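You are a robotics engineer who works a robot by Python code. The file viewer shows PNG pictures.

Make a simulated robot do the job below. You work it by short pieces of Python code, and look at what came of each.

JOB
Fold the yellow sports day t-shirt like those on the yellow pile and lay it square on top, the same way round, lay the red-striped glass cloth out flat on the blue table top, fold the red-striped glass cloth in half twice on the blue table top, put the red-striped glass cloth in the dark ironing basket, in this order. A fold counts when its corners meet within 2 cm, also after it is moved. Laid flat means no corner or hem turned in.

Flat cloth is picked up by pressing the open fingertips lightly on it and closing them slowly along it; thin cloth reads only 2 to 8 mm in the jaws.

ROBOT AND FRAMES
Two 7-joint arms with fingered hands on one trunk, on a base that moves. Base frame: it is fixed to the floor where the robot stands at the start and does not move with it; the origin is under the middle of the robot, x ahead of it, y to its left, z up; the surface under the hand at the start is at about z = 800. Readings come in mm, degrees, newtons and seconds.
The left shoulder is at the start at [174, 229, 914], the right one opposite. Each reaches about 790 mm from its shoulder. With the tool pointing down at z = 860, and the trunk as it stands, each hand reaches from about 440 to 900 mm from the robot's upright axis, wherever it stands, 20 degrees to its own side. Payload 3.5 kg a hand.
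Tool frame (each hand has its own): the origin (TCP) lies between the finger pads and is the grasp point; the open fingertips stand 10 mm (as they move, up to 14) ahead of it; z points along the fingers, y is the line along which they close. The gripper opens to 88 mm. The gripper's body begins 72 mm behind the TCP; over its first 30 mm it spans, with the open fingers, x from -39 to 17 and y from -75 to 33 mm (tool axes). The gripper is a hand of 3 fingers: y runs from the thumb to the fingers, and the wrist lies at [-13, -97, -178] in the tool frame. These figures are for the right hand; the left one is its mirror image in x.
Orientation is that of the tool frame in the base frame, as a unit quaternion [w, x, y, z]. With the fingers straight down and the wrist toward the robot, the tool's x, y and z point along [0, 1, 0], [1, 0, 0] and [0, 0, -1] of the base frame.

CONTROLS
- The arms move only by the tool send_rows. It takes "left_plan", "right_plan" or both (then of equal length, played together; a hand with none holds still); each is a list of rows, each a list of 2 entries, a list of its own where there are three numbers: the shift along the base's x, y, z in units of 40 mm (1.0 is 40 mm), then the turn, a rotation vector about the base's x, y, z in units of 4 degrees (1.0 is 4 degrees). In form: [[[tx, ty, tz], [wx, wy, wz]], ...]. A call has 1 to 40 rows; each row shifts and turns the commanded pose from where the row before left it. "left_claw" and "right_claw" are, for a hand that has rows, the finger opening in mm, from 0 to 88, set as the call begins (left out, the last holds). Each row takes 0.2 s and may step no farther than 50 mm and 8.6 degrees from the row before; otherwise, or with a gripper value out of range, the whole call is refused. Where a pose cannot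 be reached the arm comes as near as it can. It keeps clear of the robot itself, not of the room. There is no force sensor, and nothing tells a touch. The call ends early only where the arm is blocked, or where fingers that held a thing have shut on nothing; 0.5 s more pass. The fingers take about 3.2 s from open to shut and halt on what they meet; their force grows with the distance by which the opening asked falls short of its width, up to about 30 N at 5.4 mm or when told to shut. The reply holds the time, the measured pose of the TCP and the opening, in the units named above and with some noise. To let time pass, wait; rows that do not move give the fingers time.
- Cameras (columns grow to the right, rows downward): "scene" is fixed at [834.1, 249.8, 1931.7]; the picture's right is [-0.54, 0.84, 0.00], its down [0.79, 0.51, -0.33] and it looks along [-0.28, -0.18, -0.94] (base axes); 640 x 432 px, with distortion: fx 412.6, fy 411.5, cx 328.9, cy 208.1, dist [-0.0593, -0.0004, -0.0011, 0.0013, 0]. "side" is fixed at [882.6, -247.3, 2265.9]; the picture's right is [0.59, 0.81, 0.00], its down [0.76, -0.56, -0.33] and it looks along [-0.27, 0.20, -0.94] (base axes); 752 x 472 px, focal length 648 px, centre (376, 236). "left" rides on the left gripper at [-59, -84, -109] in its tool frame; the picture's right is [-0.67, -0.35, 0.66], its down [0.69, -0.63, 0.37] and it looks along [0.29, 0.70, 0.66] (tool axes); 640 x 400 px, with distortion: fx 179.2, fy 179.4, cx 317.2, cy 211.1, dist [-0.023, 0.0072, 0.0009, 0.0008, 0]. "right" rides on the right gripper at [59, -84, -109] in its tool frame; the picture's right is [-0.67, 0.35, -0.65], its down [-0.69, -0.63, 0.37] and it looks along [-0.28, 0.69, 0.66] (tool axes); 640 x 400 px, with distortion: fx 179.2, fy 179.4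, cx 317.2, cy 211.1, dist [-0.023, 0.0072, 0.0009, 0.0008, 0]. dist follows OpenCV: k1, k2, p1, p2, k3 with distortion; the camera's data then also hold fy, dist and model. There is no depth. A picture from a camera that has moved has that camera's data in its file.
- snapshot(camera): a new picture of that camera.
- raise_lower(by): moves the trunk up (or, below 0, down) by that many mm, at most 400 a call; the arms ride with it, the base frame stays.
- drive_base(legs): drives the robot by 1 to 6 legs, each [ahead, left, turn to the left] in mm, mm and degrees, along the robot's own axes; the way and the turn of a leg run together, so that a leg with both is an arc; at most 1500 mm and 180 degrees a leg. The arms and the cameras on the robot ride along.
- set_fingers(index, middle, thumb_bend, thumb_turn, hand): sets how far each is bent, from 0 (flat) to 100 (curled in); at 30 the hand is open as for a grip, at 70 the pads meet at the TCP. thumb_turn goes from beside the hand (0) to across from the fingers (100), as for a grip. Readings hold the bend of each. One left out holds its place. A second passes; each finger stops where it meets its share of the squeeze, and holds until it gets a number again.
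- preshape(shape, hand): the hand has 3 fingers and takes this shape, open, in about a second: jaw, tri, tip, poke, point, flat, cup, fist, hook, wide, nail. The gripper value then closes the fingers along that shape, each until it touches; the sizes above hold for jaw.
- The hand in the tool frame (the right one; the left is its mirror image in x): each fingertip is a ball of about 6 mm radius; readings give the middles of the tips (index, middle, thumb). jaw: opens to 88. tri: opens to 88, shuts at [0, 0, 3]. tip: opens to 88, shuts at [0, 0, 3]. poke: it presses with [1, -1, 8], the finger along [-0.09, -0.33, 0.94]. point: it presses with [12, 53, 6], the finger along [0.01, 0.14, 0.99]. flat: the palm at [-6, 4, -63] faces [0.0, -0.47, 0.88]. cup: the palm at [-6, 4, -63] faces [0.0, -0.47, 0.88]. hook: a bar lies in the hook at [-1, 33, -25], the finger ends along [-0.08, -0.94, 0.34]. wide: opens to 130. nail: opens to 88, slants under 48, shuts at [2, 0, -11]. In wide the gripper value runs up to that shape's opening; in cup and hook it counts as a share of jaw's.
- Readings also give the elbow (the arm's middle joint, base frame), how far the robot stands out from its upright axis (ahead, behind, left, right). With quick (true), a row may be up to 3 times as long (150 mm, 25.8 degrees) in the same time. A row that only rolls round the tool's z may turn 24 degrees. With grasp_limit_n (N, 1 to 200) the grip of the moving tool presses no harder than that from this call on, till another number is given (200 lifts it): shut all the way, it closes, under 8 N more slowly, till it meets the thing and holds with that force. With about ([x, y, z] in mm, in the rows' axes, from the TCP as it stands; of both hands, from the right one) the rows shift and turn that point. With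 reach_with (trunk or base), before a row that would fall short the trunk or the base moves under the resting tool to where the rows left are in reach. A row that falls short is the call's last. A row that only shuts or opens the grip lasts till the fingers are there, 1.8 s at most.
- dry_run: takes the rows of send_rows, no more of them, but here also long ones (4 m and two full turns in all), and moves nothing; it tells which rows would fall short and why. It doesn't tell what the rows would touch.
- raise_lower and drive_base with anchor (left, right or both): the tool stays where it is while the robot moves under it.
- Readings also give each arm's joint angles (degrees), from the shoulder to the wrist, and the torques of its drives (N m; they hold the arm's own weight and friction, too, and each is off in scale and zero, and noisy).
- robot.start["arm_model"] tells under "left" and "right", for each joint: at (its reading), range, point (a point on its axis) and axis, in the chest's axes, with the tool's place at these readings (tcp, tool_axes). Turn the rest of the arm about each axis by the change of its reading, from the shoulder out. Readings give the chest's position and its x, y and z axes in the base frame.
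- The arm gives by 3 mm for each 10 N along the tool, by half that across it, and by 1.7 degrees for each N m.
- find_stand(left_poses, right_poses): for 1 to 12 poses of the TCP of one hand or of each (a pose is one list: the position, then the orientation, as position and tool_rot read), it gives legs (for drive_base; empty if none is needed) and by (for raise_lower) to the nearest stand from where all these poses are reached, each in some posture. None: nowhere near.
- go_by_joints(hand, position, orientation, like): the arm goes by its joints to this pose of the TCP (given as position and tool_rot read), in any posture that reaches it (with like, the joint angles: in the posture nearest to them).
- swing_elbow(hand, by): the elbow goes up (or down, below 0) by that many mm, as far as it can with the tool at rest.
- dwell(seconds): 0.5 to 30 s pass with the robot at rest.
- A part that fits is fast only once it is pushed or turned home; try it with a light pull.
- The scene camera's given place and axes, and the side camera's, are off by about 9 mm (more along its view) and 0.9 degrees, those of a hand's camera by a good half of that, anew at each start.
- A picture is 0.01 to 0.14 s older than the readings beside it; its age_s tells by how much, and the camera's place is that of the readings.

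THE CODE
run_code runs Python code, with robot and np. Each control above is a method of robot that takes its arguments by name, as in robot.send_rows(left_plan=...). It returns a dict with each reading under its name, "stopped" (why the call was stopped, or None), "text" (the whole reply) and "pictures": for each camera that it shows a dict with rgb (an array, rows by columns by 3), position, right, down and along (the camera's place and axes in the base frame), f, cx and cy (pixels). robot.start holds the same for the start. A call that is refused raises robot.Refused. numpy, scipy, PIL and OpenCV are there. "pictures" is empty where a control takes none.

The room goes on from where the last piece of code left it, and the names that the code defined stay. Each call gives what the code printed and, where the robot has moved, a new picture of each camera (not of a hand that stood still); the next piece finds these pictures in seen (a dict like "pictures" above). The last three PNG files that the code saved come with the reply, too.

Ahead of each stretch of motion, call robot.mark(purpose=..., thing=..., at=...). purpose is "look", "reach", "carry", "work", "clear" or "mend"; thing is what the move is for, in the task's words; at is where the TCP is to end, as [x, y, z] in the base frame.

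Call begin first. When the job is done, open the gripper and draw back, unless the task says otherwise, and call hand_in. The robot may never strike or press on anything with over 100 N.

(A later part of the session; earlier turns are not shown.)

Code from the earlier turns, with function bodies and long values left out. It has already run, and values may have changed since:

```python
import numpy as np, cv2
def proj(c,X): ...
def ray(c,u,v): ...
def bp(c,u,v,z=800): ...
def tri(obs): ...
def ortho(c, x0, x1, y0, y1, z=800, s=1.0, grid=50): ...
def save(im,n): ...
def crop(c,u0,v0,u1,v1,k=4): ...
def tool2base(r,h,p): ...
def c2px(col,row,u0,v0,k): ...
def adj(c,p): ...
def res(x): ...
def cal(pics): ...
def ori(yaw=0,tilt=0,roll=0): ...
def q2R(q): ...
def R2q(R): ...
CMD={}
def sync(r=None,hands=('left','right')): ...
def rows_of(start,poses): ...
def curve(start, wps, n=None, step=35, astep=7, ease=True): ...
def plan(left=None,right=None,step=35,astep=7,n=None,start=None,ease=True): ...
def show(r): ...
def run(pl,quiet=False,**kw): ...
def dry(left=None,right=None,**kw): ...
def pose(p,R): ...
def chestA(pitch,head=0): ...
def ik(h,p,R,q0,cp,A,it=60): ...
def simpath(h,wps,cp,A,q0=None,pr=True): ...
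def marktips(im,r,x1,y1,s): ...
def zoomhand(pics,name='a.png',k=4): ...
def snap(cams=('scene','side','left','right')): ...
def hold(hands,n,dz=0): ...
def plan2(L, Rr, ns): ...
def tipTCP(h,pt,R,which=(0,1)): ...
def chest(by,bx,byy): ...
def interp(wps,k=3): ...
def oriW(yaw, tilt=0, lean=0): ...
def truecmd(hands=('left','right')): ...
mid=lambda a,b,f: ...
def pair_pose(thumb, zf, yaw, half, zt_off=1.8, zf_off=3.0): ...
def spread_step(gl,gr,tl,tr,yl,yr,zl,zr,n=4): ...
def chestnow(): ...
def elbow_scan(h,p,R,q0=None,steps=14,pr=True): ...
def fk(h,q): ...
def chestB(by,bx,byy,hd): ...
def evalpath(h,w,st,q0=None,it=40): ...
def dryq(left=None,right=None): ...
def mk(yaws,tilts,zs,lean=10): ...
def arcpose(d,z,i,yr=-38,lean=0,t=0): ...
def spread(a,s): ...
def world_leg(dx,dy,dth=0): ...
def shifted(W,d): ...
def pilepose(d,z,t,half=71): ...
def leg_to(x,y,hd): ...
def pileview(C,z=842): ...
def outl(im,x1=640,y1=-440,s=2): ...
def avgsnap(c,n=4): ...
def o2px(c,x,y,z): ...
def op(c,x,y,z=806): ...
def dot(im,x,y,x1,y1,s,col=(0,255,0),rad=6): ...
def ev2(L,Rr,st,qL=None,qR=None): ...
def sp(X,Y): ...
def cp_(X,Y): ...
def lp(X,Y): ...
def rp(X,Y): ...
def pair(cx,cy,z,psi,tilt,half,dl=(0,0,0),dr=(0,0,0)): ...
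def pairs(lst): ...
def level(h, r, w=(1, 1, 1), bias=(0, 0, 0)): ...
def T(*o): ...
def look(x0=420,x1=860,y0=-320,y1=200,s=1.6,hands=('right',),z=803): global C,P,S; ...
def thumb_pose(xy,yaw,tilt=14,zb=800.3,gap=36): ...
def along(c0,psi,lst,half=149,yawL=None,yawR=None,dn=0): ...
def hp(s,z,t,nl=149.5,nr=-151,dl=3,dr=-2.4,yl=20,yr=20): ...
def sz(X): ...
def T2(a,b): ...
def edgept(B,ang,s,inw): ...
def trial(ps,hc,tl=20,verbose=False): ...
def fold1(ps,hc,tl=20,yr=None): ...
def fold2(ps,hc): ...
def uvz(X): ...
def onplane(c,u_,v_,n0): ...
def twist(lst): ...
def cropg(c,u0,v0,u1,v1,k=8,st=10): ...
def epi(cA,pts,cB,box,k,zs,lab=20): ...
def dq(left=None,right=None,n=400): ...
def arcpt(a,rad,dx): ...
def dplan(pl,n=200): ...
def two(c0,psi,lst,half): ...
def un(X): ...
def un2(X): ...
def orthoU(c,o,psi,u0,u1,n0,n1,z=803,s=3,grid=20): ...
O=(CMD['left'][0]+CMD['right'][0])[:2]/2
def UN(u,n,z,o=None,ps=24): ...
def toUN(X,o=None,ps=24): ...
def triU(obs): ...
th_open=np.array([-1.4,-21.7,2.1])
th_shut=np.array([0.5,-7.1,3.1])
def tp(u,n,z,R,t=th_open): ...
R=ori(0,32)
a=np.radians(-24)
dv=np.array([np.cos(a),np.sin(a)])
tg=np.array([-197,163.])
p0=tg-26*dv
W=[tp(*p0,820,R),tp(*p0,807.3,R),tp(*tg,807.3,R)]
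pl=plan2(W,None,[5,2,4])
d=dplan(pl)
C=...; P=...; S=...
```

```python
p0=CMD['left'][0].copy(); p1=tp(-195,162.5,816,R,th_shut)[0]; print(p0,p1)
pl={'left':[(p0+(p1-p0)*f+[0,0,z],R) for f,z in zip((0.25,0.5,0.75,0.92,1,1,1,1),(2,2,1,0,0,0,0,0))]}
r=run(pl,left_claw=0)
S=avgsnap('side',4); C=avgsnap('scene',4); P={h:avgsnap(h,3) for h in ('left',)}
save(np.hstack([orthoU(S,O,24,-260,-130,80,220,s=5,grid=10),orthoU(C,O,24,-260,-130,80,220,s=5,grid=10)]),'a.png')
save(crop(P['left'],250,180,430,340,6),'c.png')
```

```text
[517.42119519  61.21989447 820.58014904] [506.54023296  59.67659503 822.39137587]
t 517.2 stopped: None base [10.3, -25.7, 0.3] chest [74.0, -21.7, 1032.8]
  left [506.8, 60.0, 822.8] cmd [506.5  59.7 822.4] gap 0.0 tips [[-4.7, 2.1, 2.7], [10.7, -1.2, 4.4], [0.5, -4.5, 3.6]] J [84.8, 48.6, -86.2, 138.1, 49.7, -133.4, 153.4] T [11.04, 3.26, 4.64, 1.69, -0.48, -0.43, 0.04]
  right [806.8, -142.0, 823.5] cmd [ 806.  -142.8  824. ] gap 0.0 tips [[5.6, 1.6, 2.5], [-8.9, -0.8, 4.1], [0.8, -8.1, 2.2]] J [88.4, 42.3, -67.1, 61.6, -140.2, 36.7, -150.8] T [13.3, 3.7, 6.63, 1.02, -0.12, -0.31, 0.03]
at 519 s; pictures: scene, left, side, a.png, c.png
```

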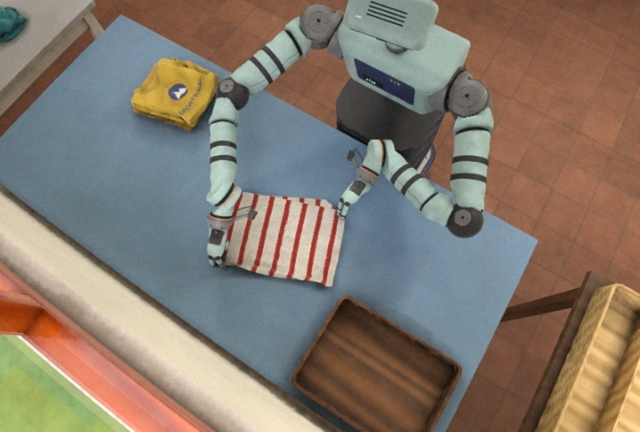

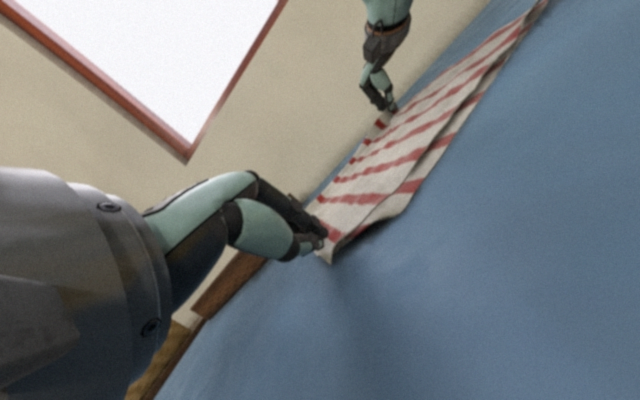

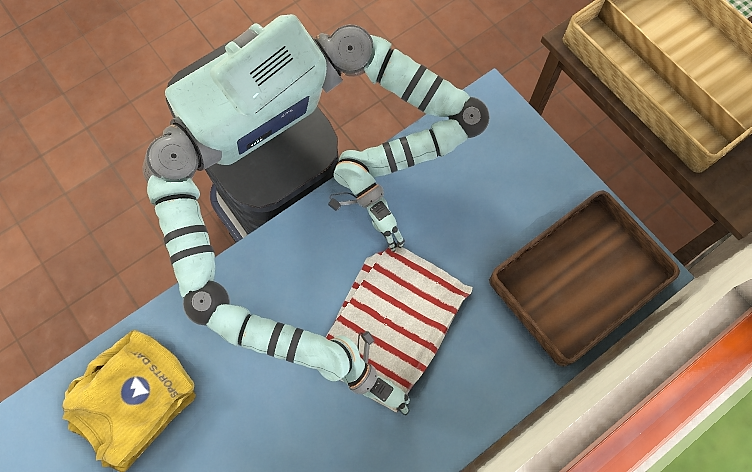

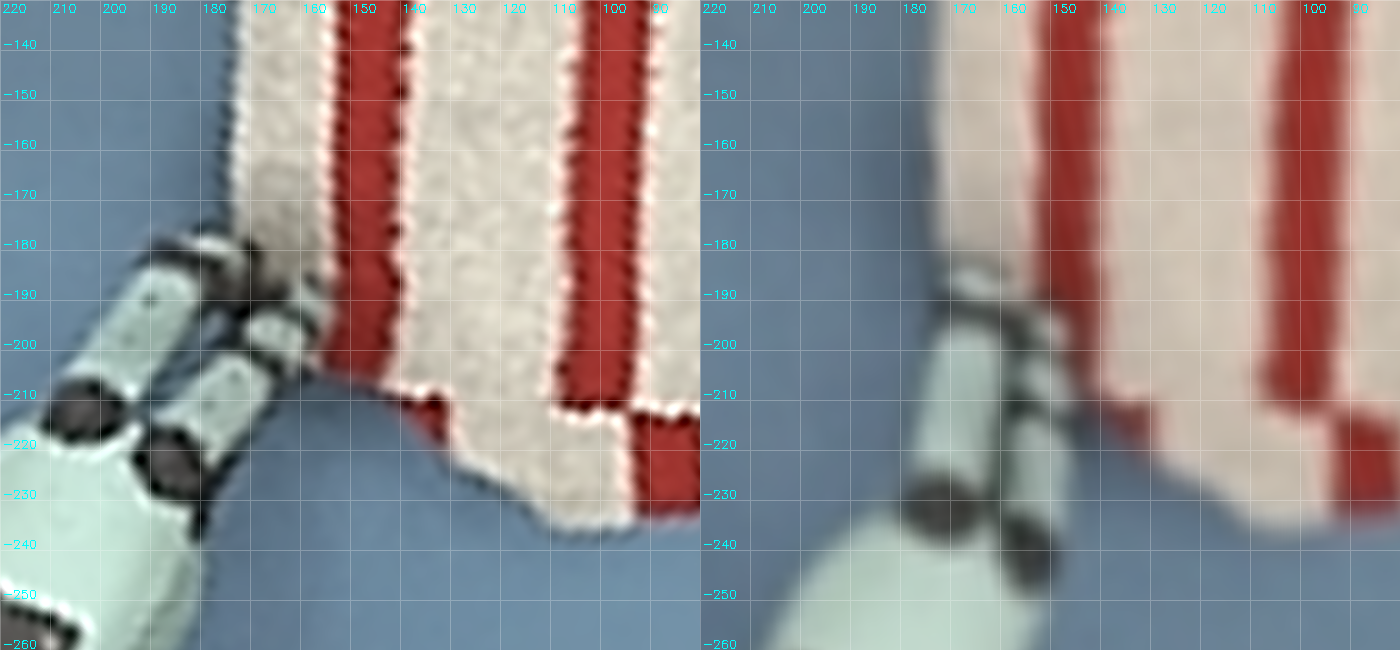

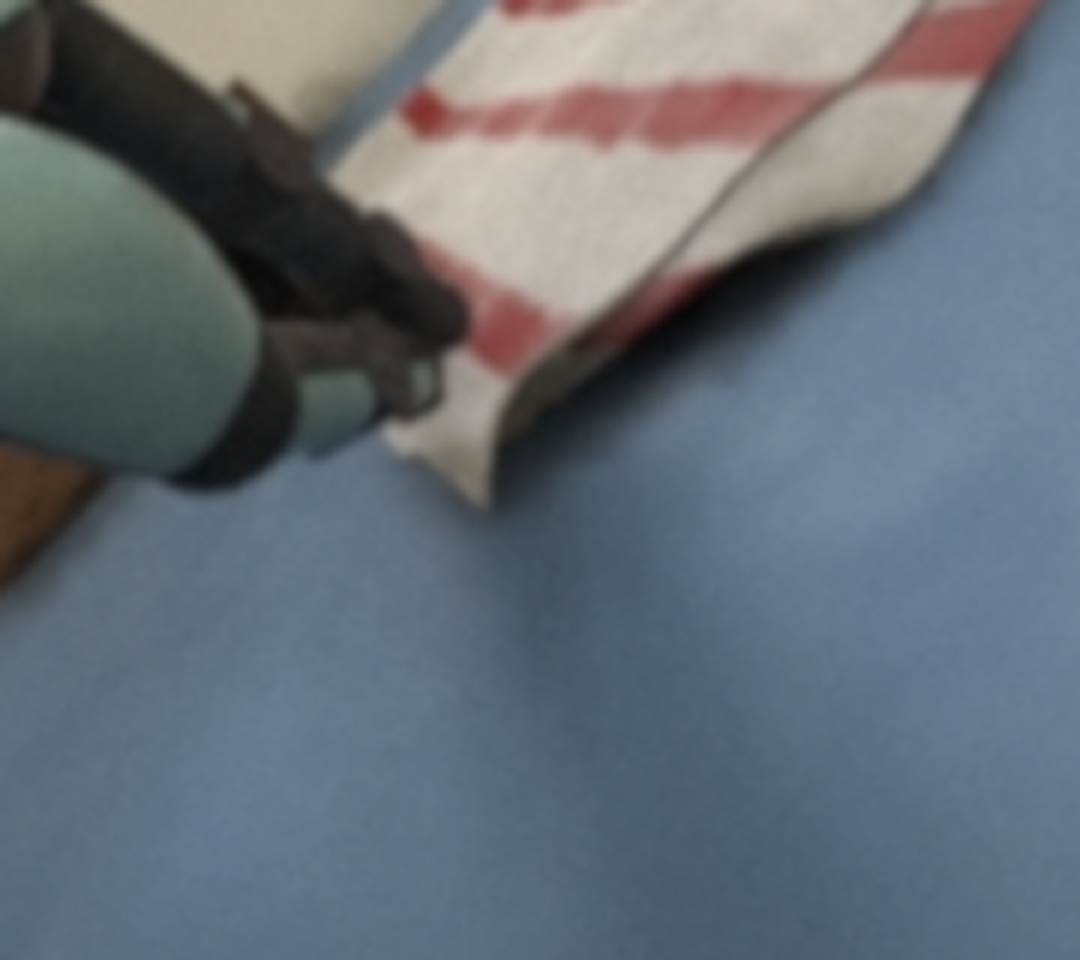

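```python
tg=np.array([-191,162.5]); p0=tg-32*dv
W=[tp(*(tg-18*dv),822,R),tp(*p0,818,R),tp(*p0,806.8,R),tp(*tg,806.8,R)]
pl=plan2(W,None,[2,2,2,4]); d=dplan(pl); print(d)
if 'every row' in d:
    r=run(pl,left_claw=28)
    X=np.array(r['left_position'])+q2R(r['left_tool_rot']).apply(r['left_fingertips']); print([toUN(x) for x in X])
    S=avgsnap('side',4); C=avgsnap('scene',4); P={h:avgsnap(h,3) for h in ('left',)}
    save(np.hstack([orthoU(S,O,24,-260,-130,80,220,s=5,grid=10),orthoU(C,O,24,-260,-130,80,220,s=5,grid=10)]),'a.png')
    save(crop(P['left'],280,200,380,290,10),'c.png')
```

```text
every row is in reach
t 521.4 stopped: None base [10.3, -25.7, 0.3] chest [73.8, -21.7, 1033.1]
  left [522.8, 64.1, 820.7] cmd [523.1  63.2 820.1] gap 29.2 tips [[-4.6, 20.4, 2.6], [9.6, 20.3, 3.2], [-0.1, -20.3, 2.1]] J [77.5, 49.3, -78.4, 135.6, 42.4, -126.5, 141.6] T [11.34, 3.77, 4.7, 1.63, -0.57, -0.32, 0.02]
  right [806.8, -142.0, 823.5] cmd [ 806.  -142.8  824. ] gap 0.0 tips [[5.6, 1.6, 2.5], [-8.9, -0.8, 4.1], [0.8, -8.1, 2.2]] J [88.3, 42.2, -67.1, 61.5, -140.2, 36.7, -150.8] T [13.38, 4.31, 6.4, 1.27, -0.08, -0.29, 0.03]
[array([-159.4,  145.9,  829.3]), array([-153.4,  158.8,  828.8]), array([-189.3,  164.1,  808.1])]
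at 521 s; pictures: scene, left, side, a.png, c.png
```

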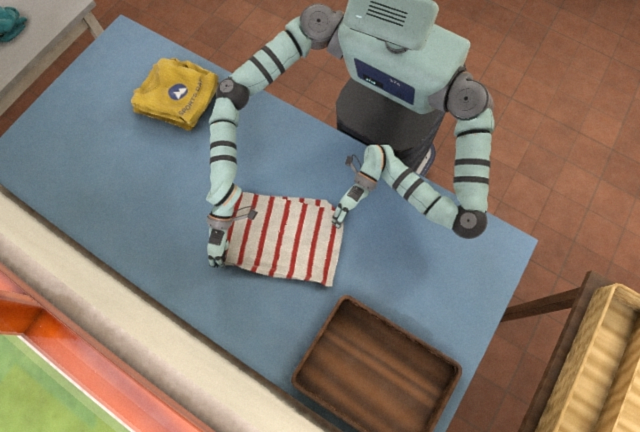

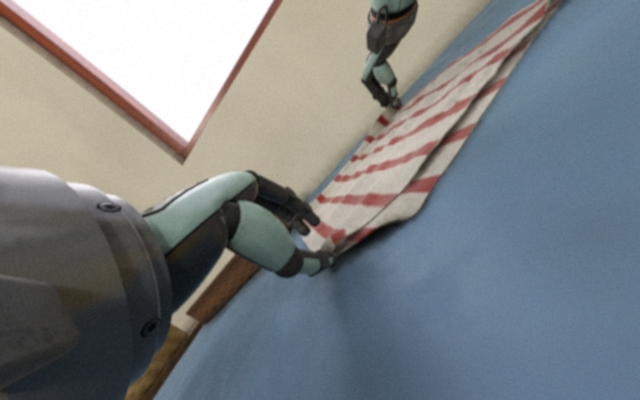

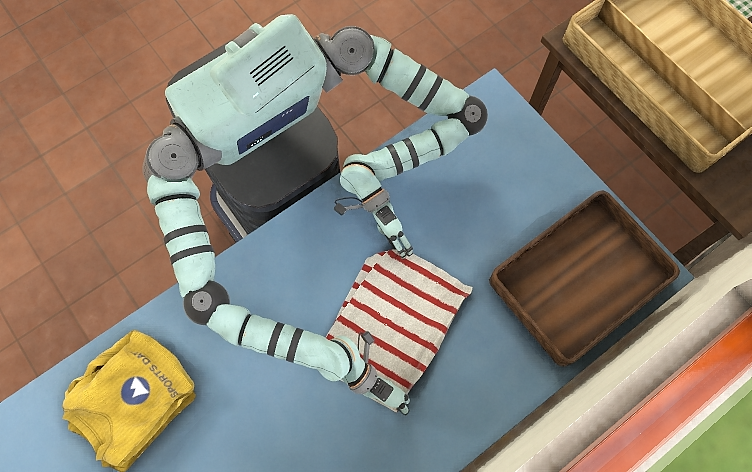

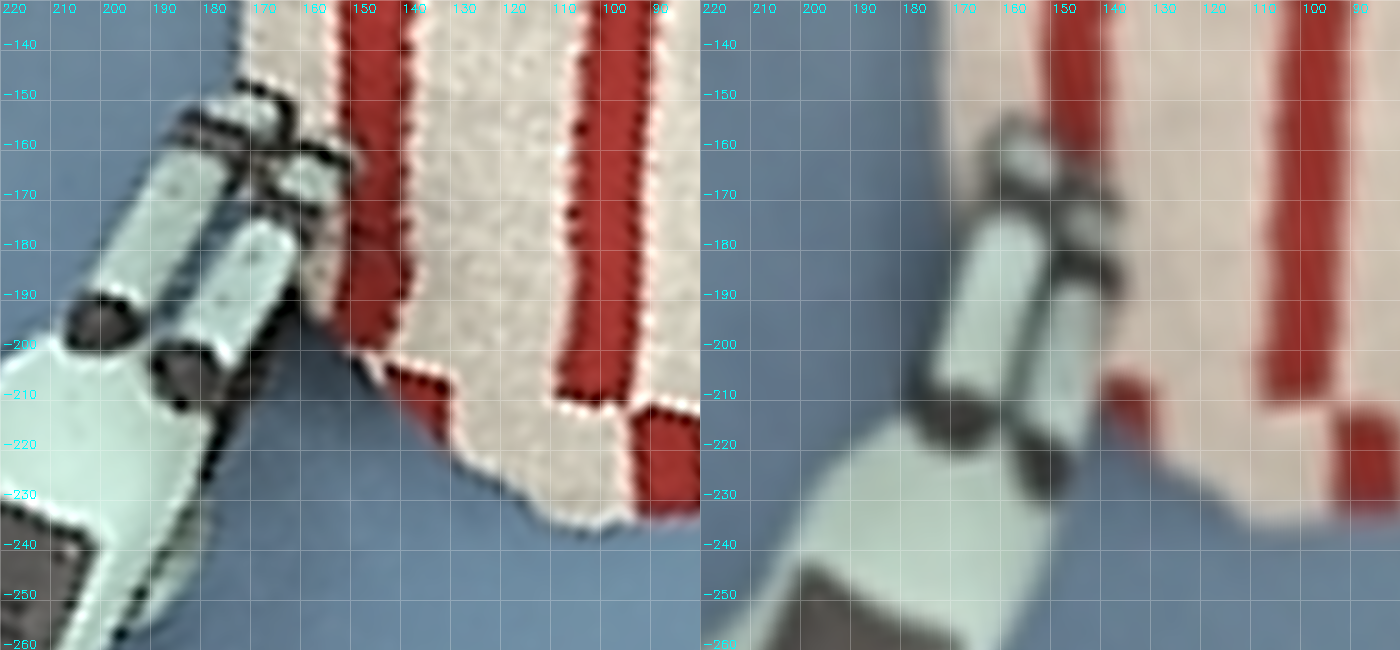

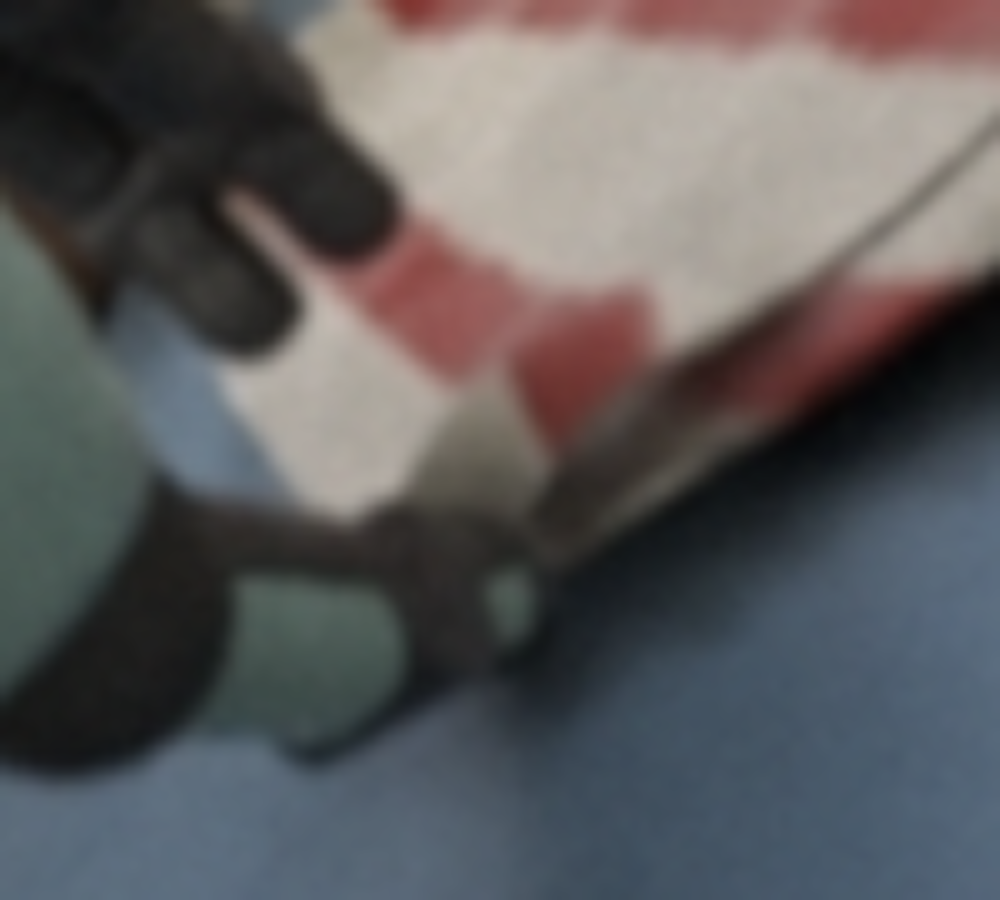

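```python
p0=CMD['left'][0].copy(); p1=p0+[-6,1,-3.5]
pl={'left':[(p0+(p1-p0)*f,R) for f in (0.15,0.4,0.65,0.9,1,1,1)]}
r=run(pl,left_claw=0)
S=avgsnap('side',4); C=avgsnap('scene',4); P={h:avgsnap(h,3) for h in ('left',)}
save(np.hstack([orthoU(S,O,24,-260,-130,80,220,s=5,grid=10),orthoU(C,O,24,-260,-130,80,220,s=5,grid=10)]),'a.png')
save(crop(P['left'],280,200,380,290,10),'c.png')
```

```text
t 523.3 stopped: None base [10.3, -25.7, 0.3] chest [73.8, -21.7, 1033.1]
  left [517.1, 64.7, 816.8] cmd [517.1  64.2 816.6] gap 0.0 tips [[-5.6, 1.7, 2.1], [9.9, 0.0, 3.8], [0.1, -7.9, 3.4]] J [76.4, 49.0, -78.6, 136.2, 41.8, -127.7, 142.2] T [10.6, 3.42, 4.55, 1.94, -0.45, -0.36, 0.04]
  right [806.8, -142.0, 823.5] cmd [ 806.  -142.8  824. ] gap 0.0 tips [[5.6, 1.6, 2.5], [-8.9, -0.8, 4.1], [0.8, -8.1, 2.2]] J [88.3, 42.2, -67.1, 61.5, -140.2, 36.7, -150.8] T [13.14, 3.76, 6.48, 0.92, -0.06, -0.3, 0.01]
at 524 s; pictures: scene, left, side, a.png, c.png
```

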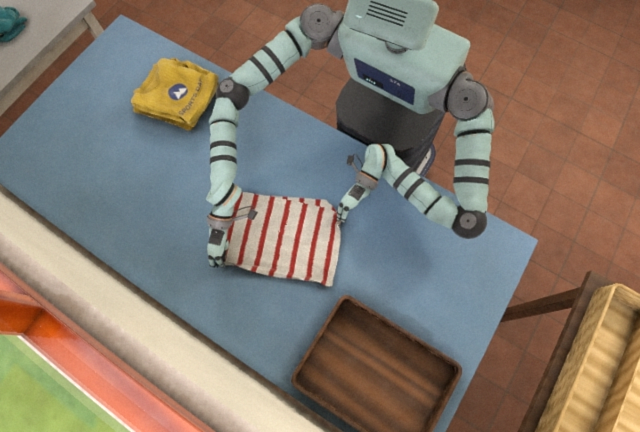

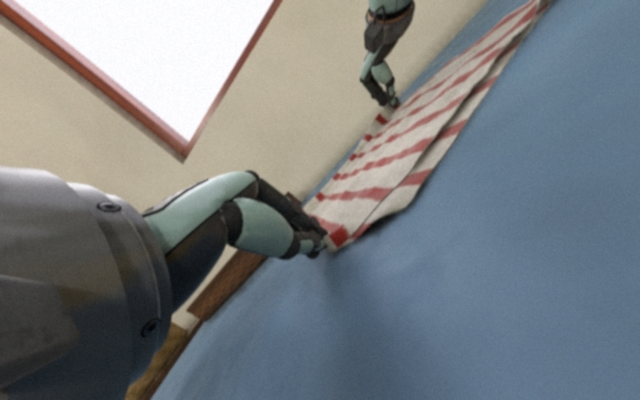

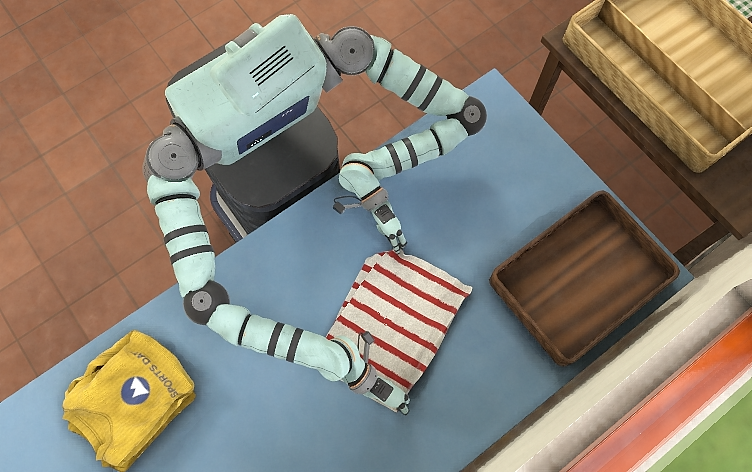

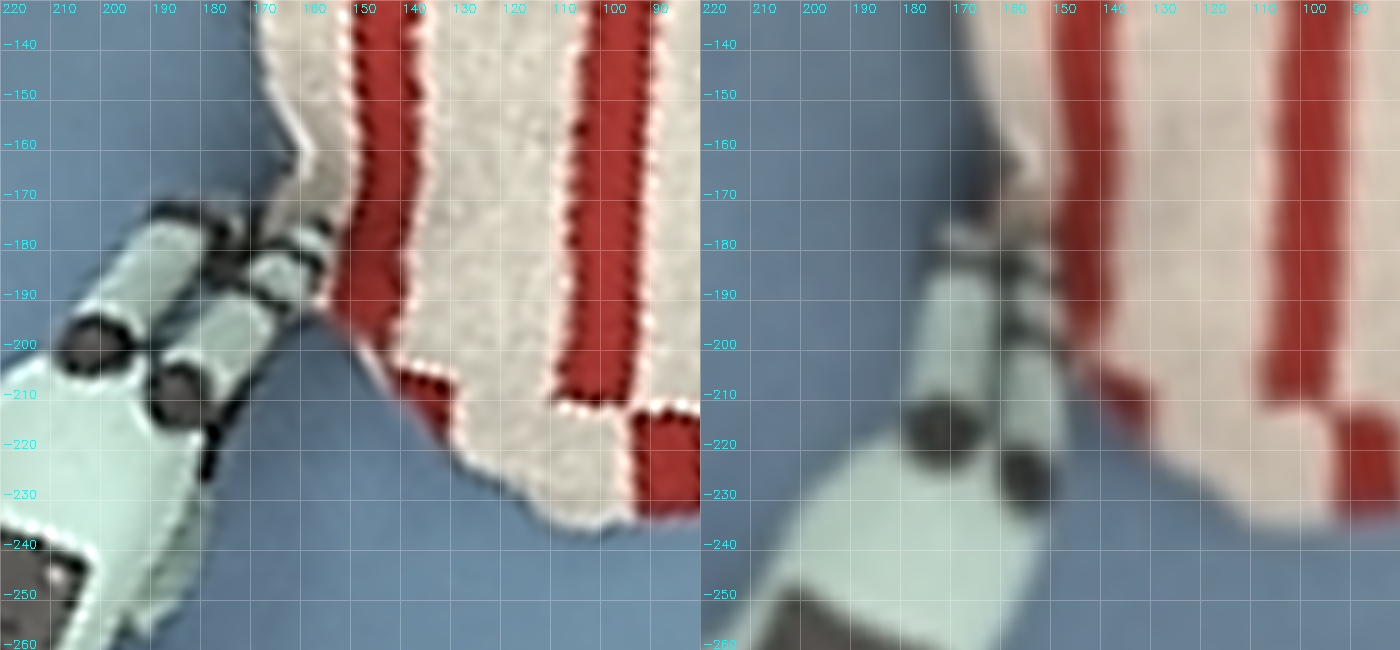

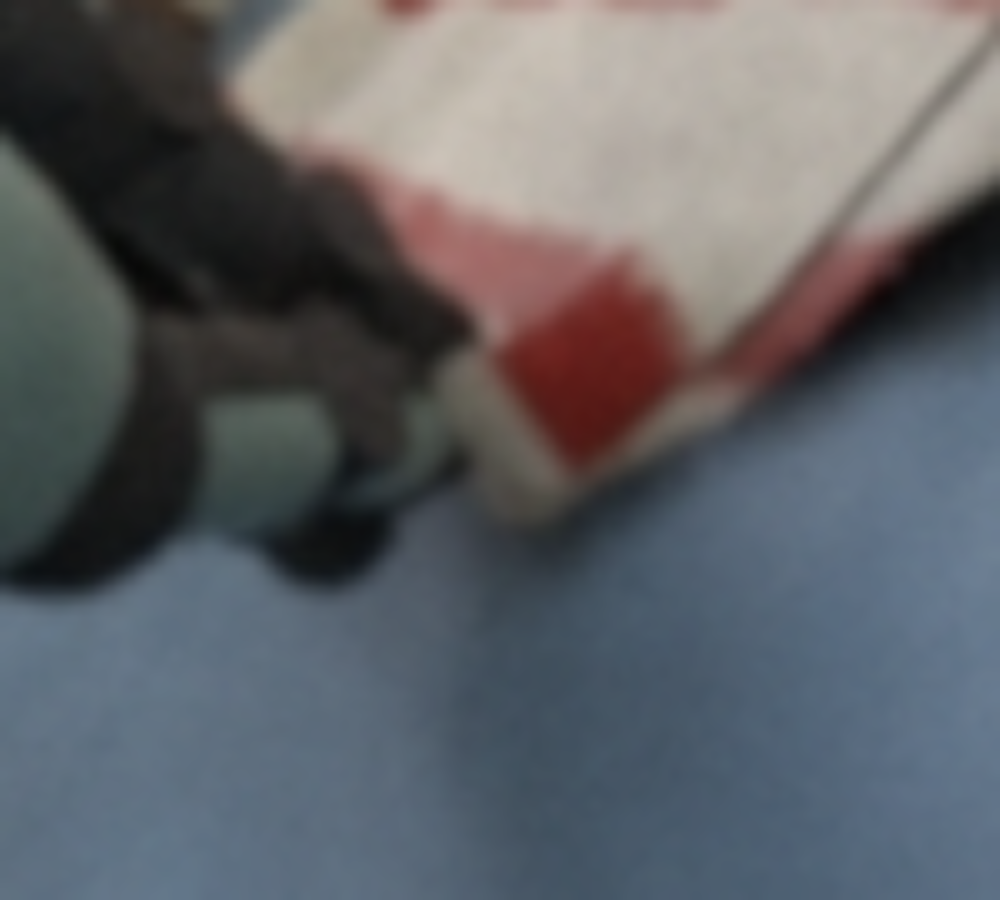

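```python
print(toUN(CMD['left'][0]))
W=[(UN(-184,161,846),ori(0,29))]
r=run(plan2(W,None,[3]))
S=avgsnap('side',4); C=avgsnap('scene',4); P={h:avgsnap(h,3) for h in ('left',)}
save(np.hstack([orthoU(S,O,24,-260,40,0,220,s=3.2,grid=10),orthoU(C,O,24,-260,40,0,220,s=3.2,grid=10)]),'a.png')
save(crop(P['left'],250,170,430,330,6),'c.png')
```

```text
[-179.7  160.1  816.6]
t 524.6 stopped: None base [10.3, -25.7, 0.3] chest [74.0, -21.7, 1032.7]
  left [512.6, 64.4, 845.9] cmd [512.8  63.3 846. ] gap 0.0 tips [[-6.3, 1.4, 3.4], [8.0, -9.8, -1.4], [1.3, 1.4, -0.6]] J [79.0, 49.8, -72.8, 139.2, 53.3, -131.7, 141.9] T [10.97, 3.01, 4.81, 1.49, -0.49, -0.43, 0.07]
  right [806.8, -142.1, 823.5] cmd [ 806.  -142.8  824. ] gap 0.0 tips [[5.6, 1.6, 2.5], [-8.9, -0.8, 4.1], [0.8, -8.1, 2.2]] J [88.4, 42.3, -67.1, 61.7, -140.2, 36.8, -150.8] T [13.07, 3.65, 6.52, 0.97, -0.08, -0.27, 0.02]
at 525 s; pictures: scene, left, side, a.png, c.png
```

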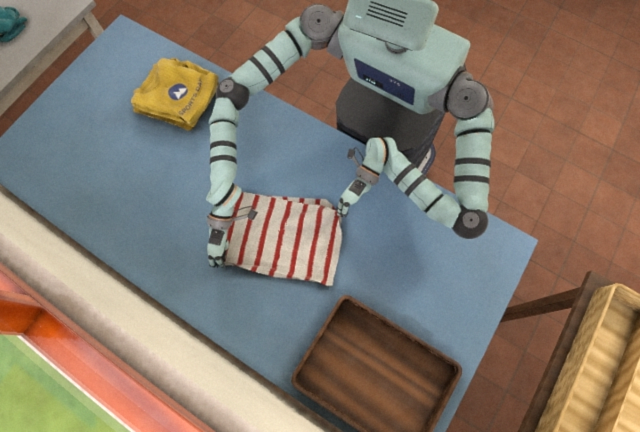

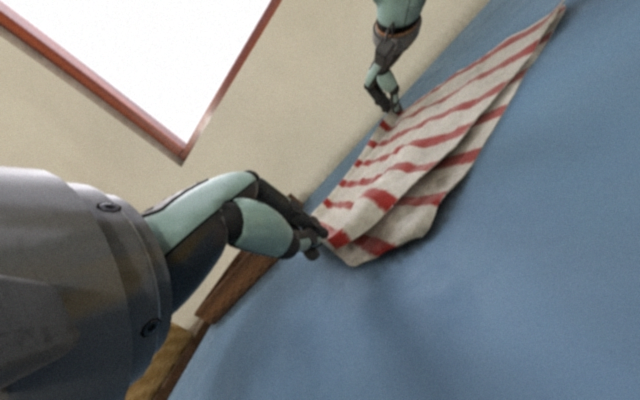

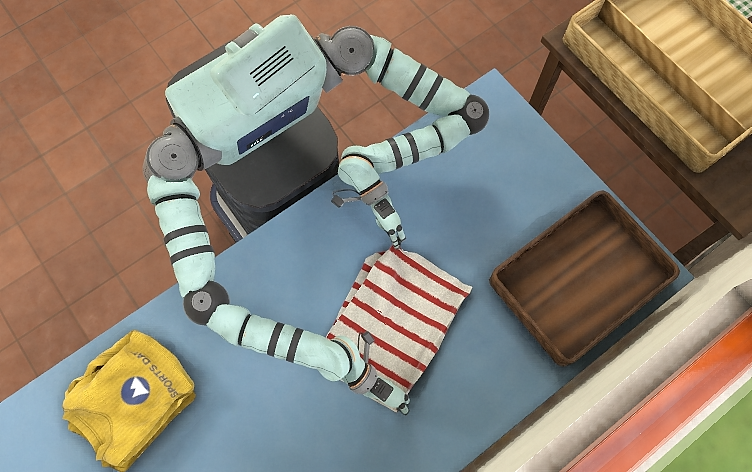

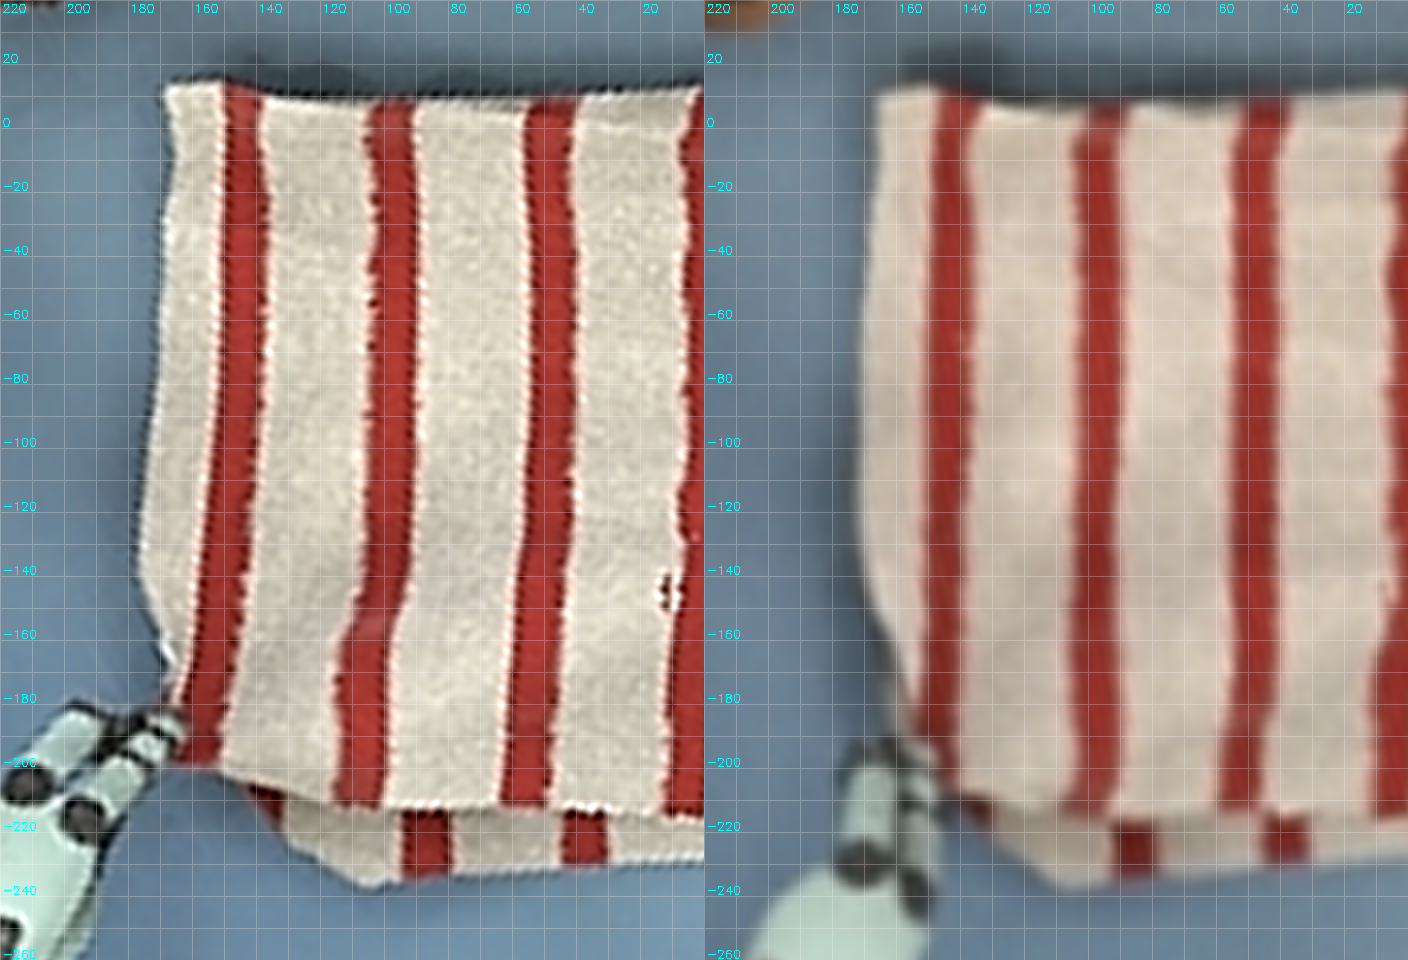

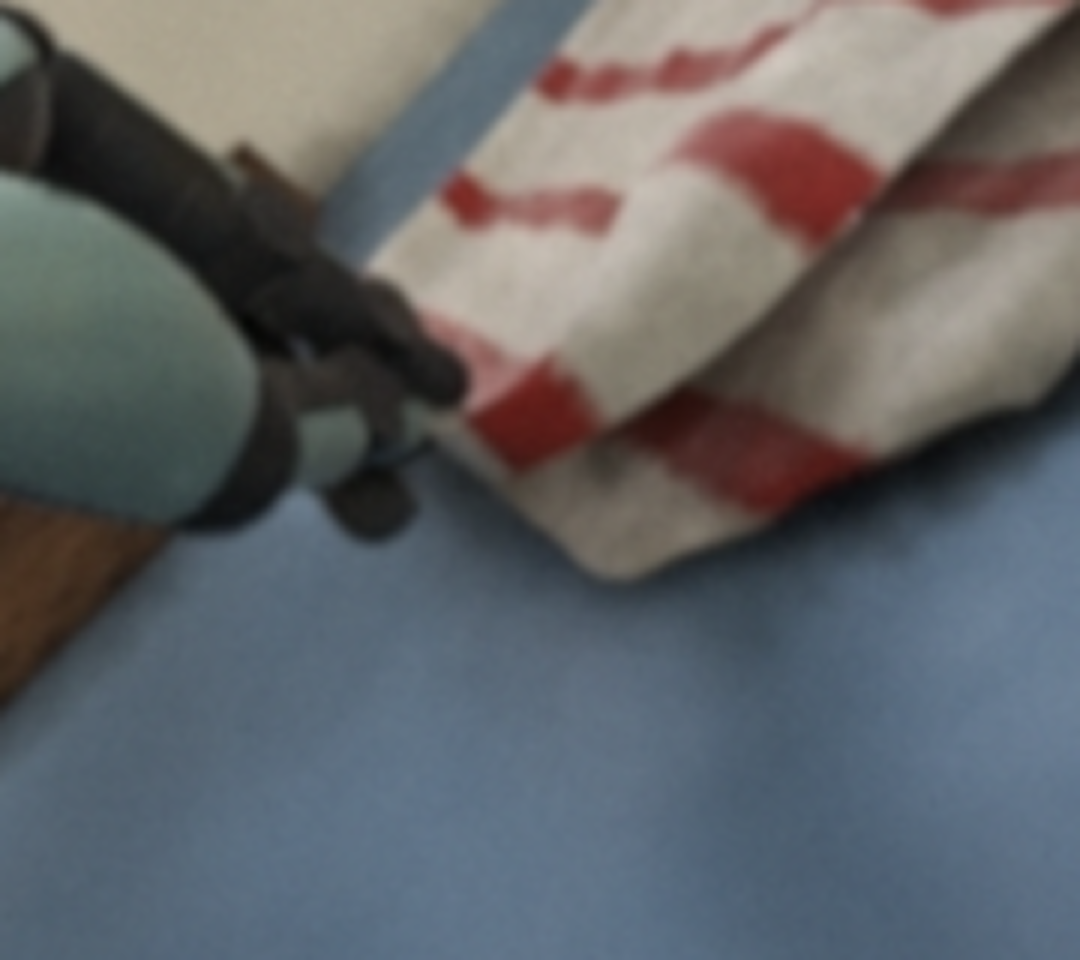

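```python
W=[(UN(-186,159,868),ori(0,25)),(UN(-208,155,874),ori(0,22))]
pl=plan2(W,None,[2,4]); d=dplan(pl); print(d)
if 'every row' in d:
    r=run(pl)
    S=avgsnap('side',4); C=avgsnap('scene',4); P={h:avgsnap(h,3) for h in ('left',)}
    save(np.hstack([orthoU(S,O,24,-260,40,-60,220,s=3,grid=10),orthoU(C,O,24,-260,40,-60,220,s=3,grid=10)]),'a.png')
    save(crop(P['left'],250,130,470,330,5),'c.png')
```

```text
every row is in reach
t 526.5 stopped: None base [10.3, -25.7, 0.3] chest [74.1, -21.8, 1032.5]
  left [494.0, 48.4, 875.0] cmd [493.3  48.  874. ] gap 0.0 tips [[-6.4, 1.3, 2.7], [8.0, -9.8, -1.4], [2.5, 3.1, -0.5]] J [85.1, 46.8, -66.8, 140.3, 77.5, -142.8, 150.6] T [11.59, 2.65, 4.88, 0.67, -0.37, -0.41, 0.07]
  right [806.8, -142.0, 823.5] cmd [ 806.  -142.8  824. ] gap 0.0 tips [[5.6, 1.6, 2.5], [-8.9, -0.8, 4.1], [0.8, -8.1, 2.2]] J [88.4, 42.4, -67.1, 61.8, -140.3, 36.8, -150.7] T [13.08, 4.06, 6.49, 0.84, -0.08, -0.35, 0.0]
at 527 s; pictures: scene, left, side, a.png, c.png
```

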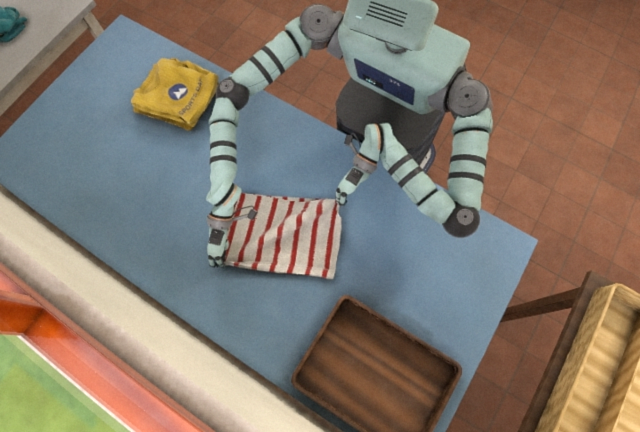

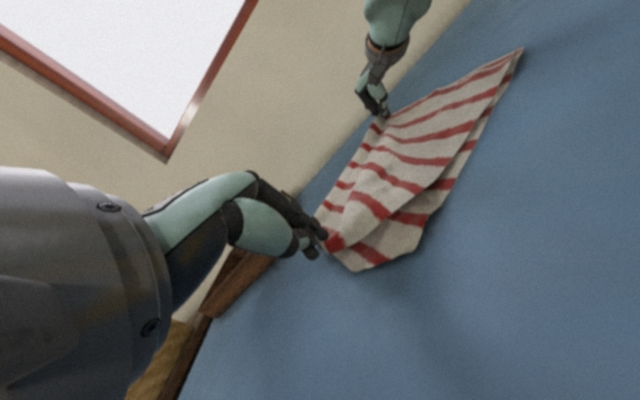

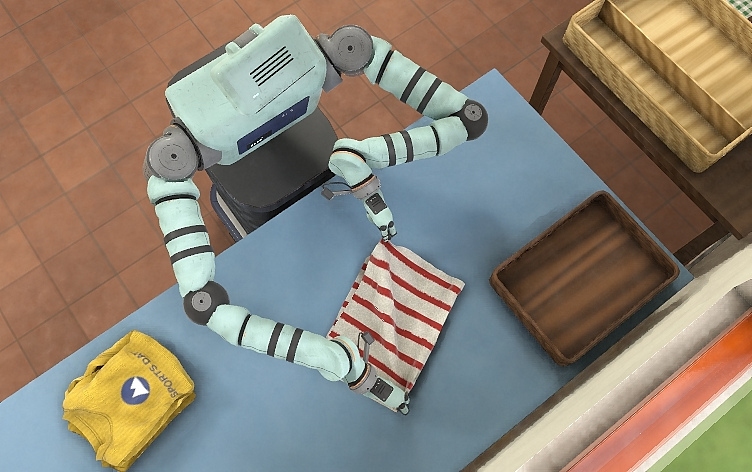

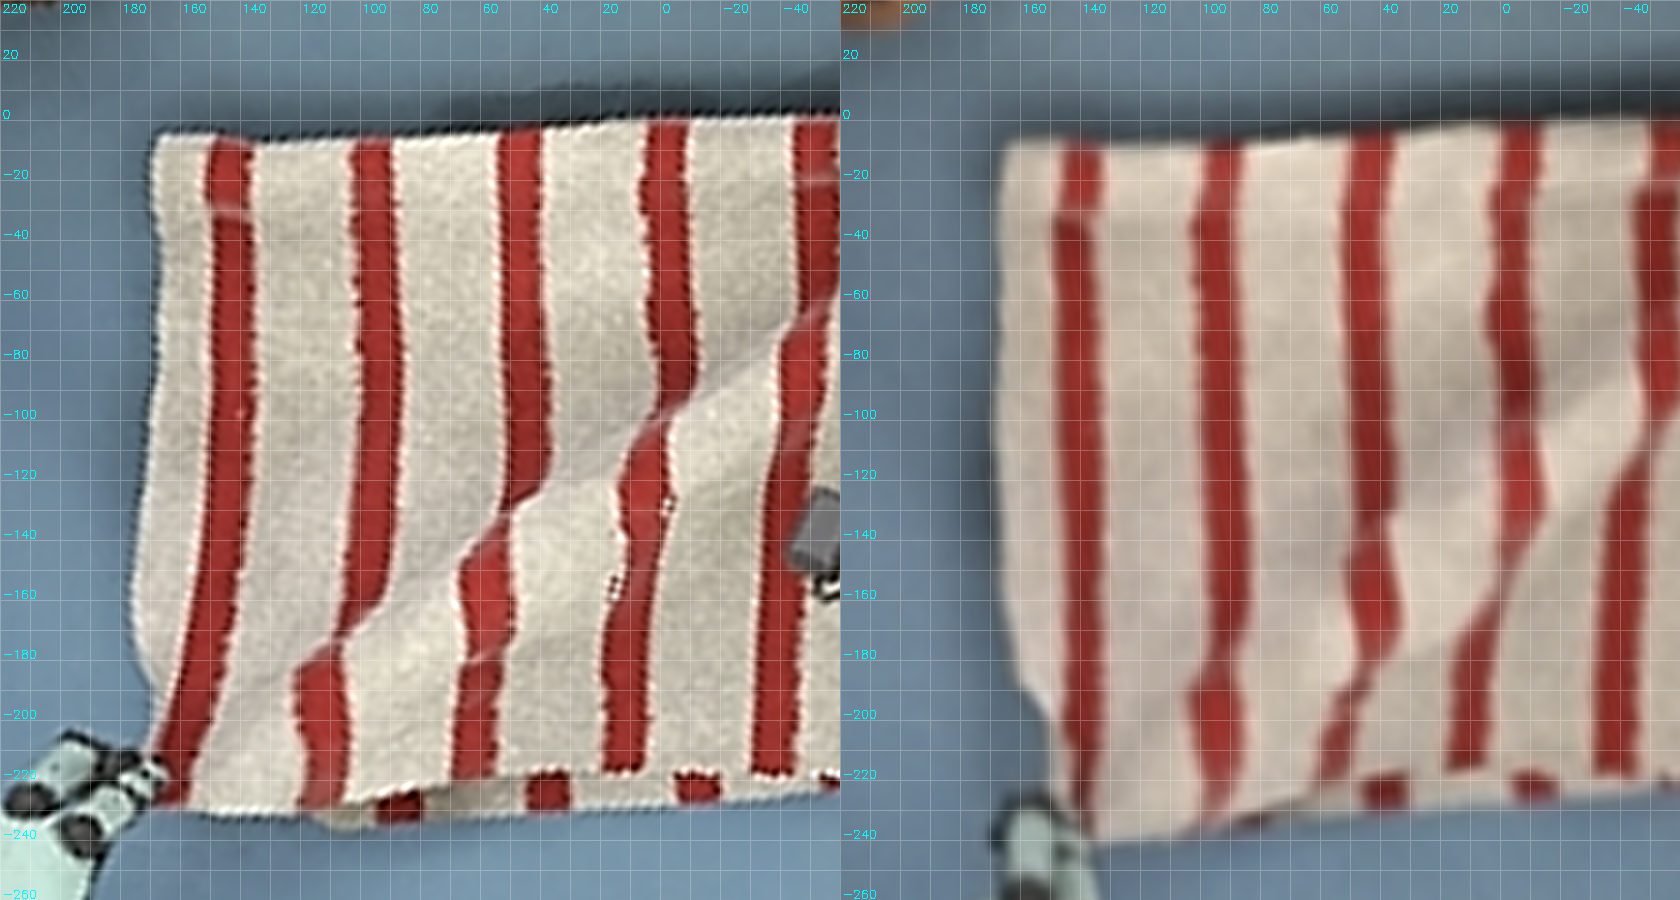

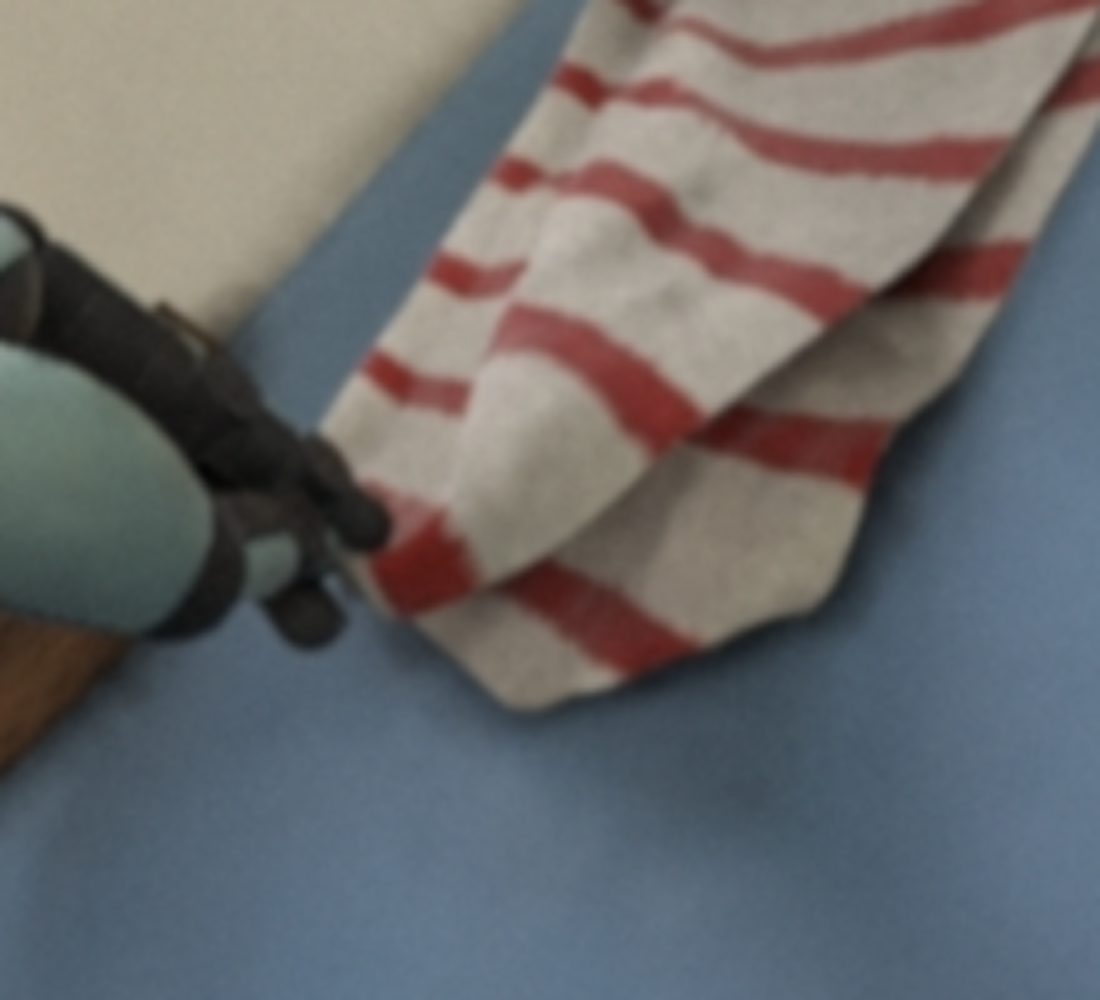

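```python
W=[(UN(-215,153,862),ori(0,20)),(UN(-222,151,842),ori(0,18)),(UN(-225,150,824),ori(0,16))]
pl=plan2(W,None,[2,1,2]); d=dplan(pl); print(d)
if 'every row' in d:
    r=run(pl)
    S=avgsnap('side',6); C=avgsnap('scene',6); P={h:avgsnap(h,3) for h in ('left',)}
    save(np.hstack([orthoU(S,O,24,-280,40,-60,220,s=3,grid=10),orthoU(C,O,24,-280,40,-60,220,s=3,grid=10)]),'a.png')
    save(crop(P['left'],250,100,470,300,5),'c.png')
```

```text
every row is in reach
t 528.3 stopped: None base [10.3, -25.7, 0.3] chest [74.2, -21.8, 1032.5]
  left [480.0, 36.3, 824.1] cmd [479.8  36.6 824. ] gap 0.0 tips [[-6.1, 0.1, 2.8], [8.0, -9.8, -1.4], [1.7, 4.6, -1.3]] J [80.5, 43.1, -70.3, 137.3, 73.5, -139.3, 149.6] T [11.09, 2.4, 4.56, 1.23, -0.41, -0.4, 0.09]
  right [806.8, -142.2, 823.5] cmd [ 806.  -142.8  824. ] gap 0.0 tips [[5.6, 1.6, 2.5], [-8.9, -0.8, 4.1], [0.8, -8.1, 2.2]] J [88.4, 42.4, -67.1, 61.7, -140.3, 36.8, -150.7] T [13.08, 3.78, 6.63, 0.97, -0.13, -0.3, 0.01]
at 528 s; pictures: scene, left, side, a.png, c.png
```

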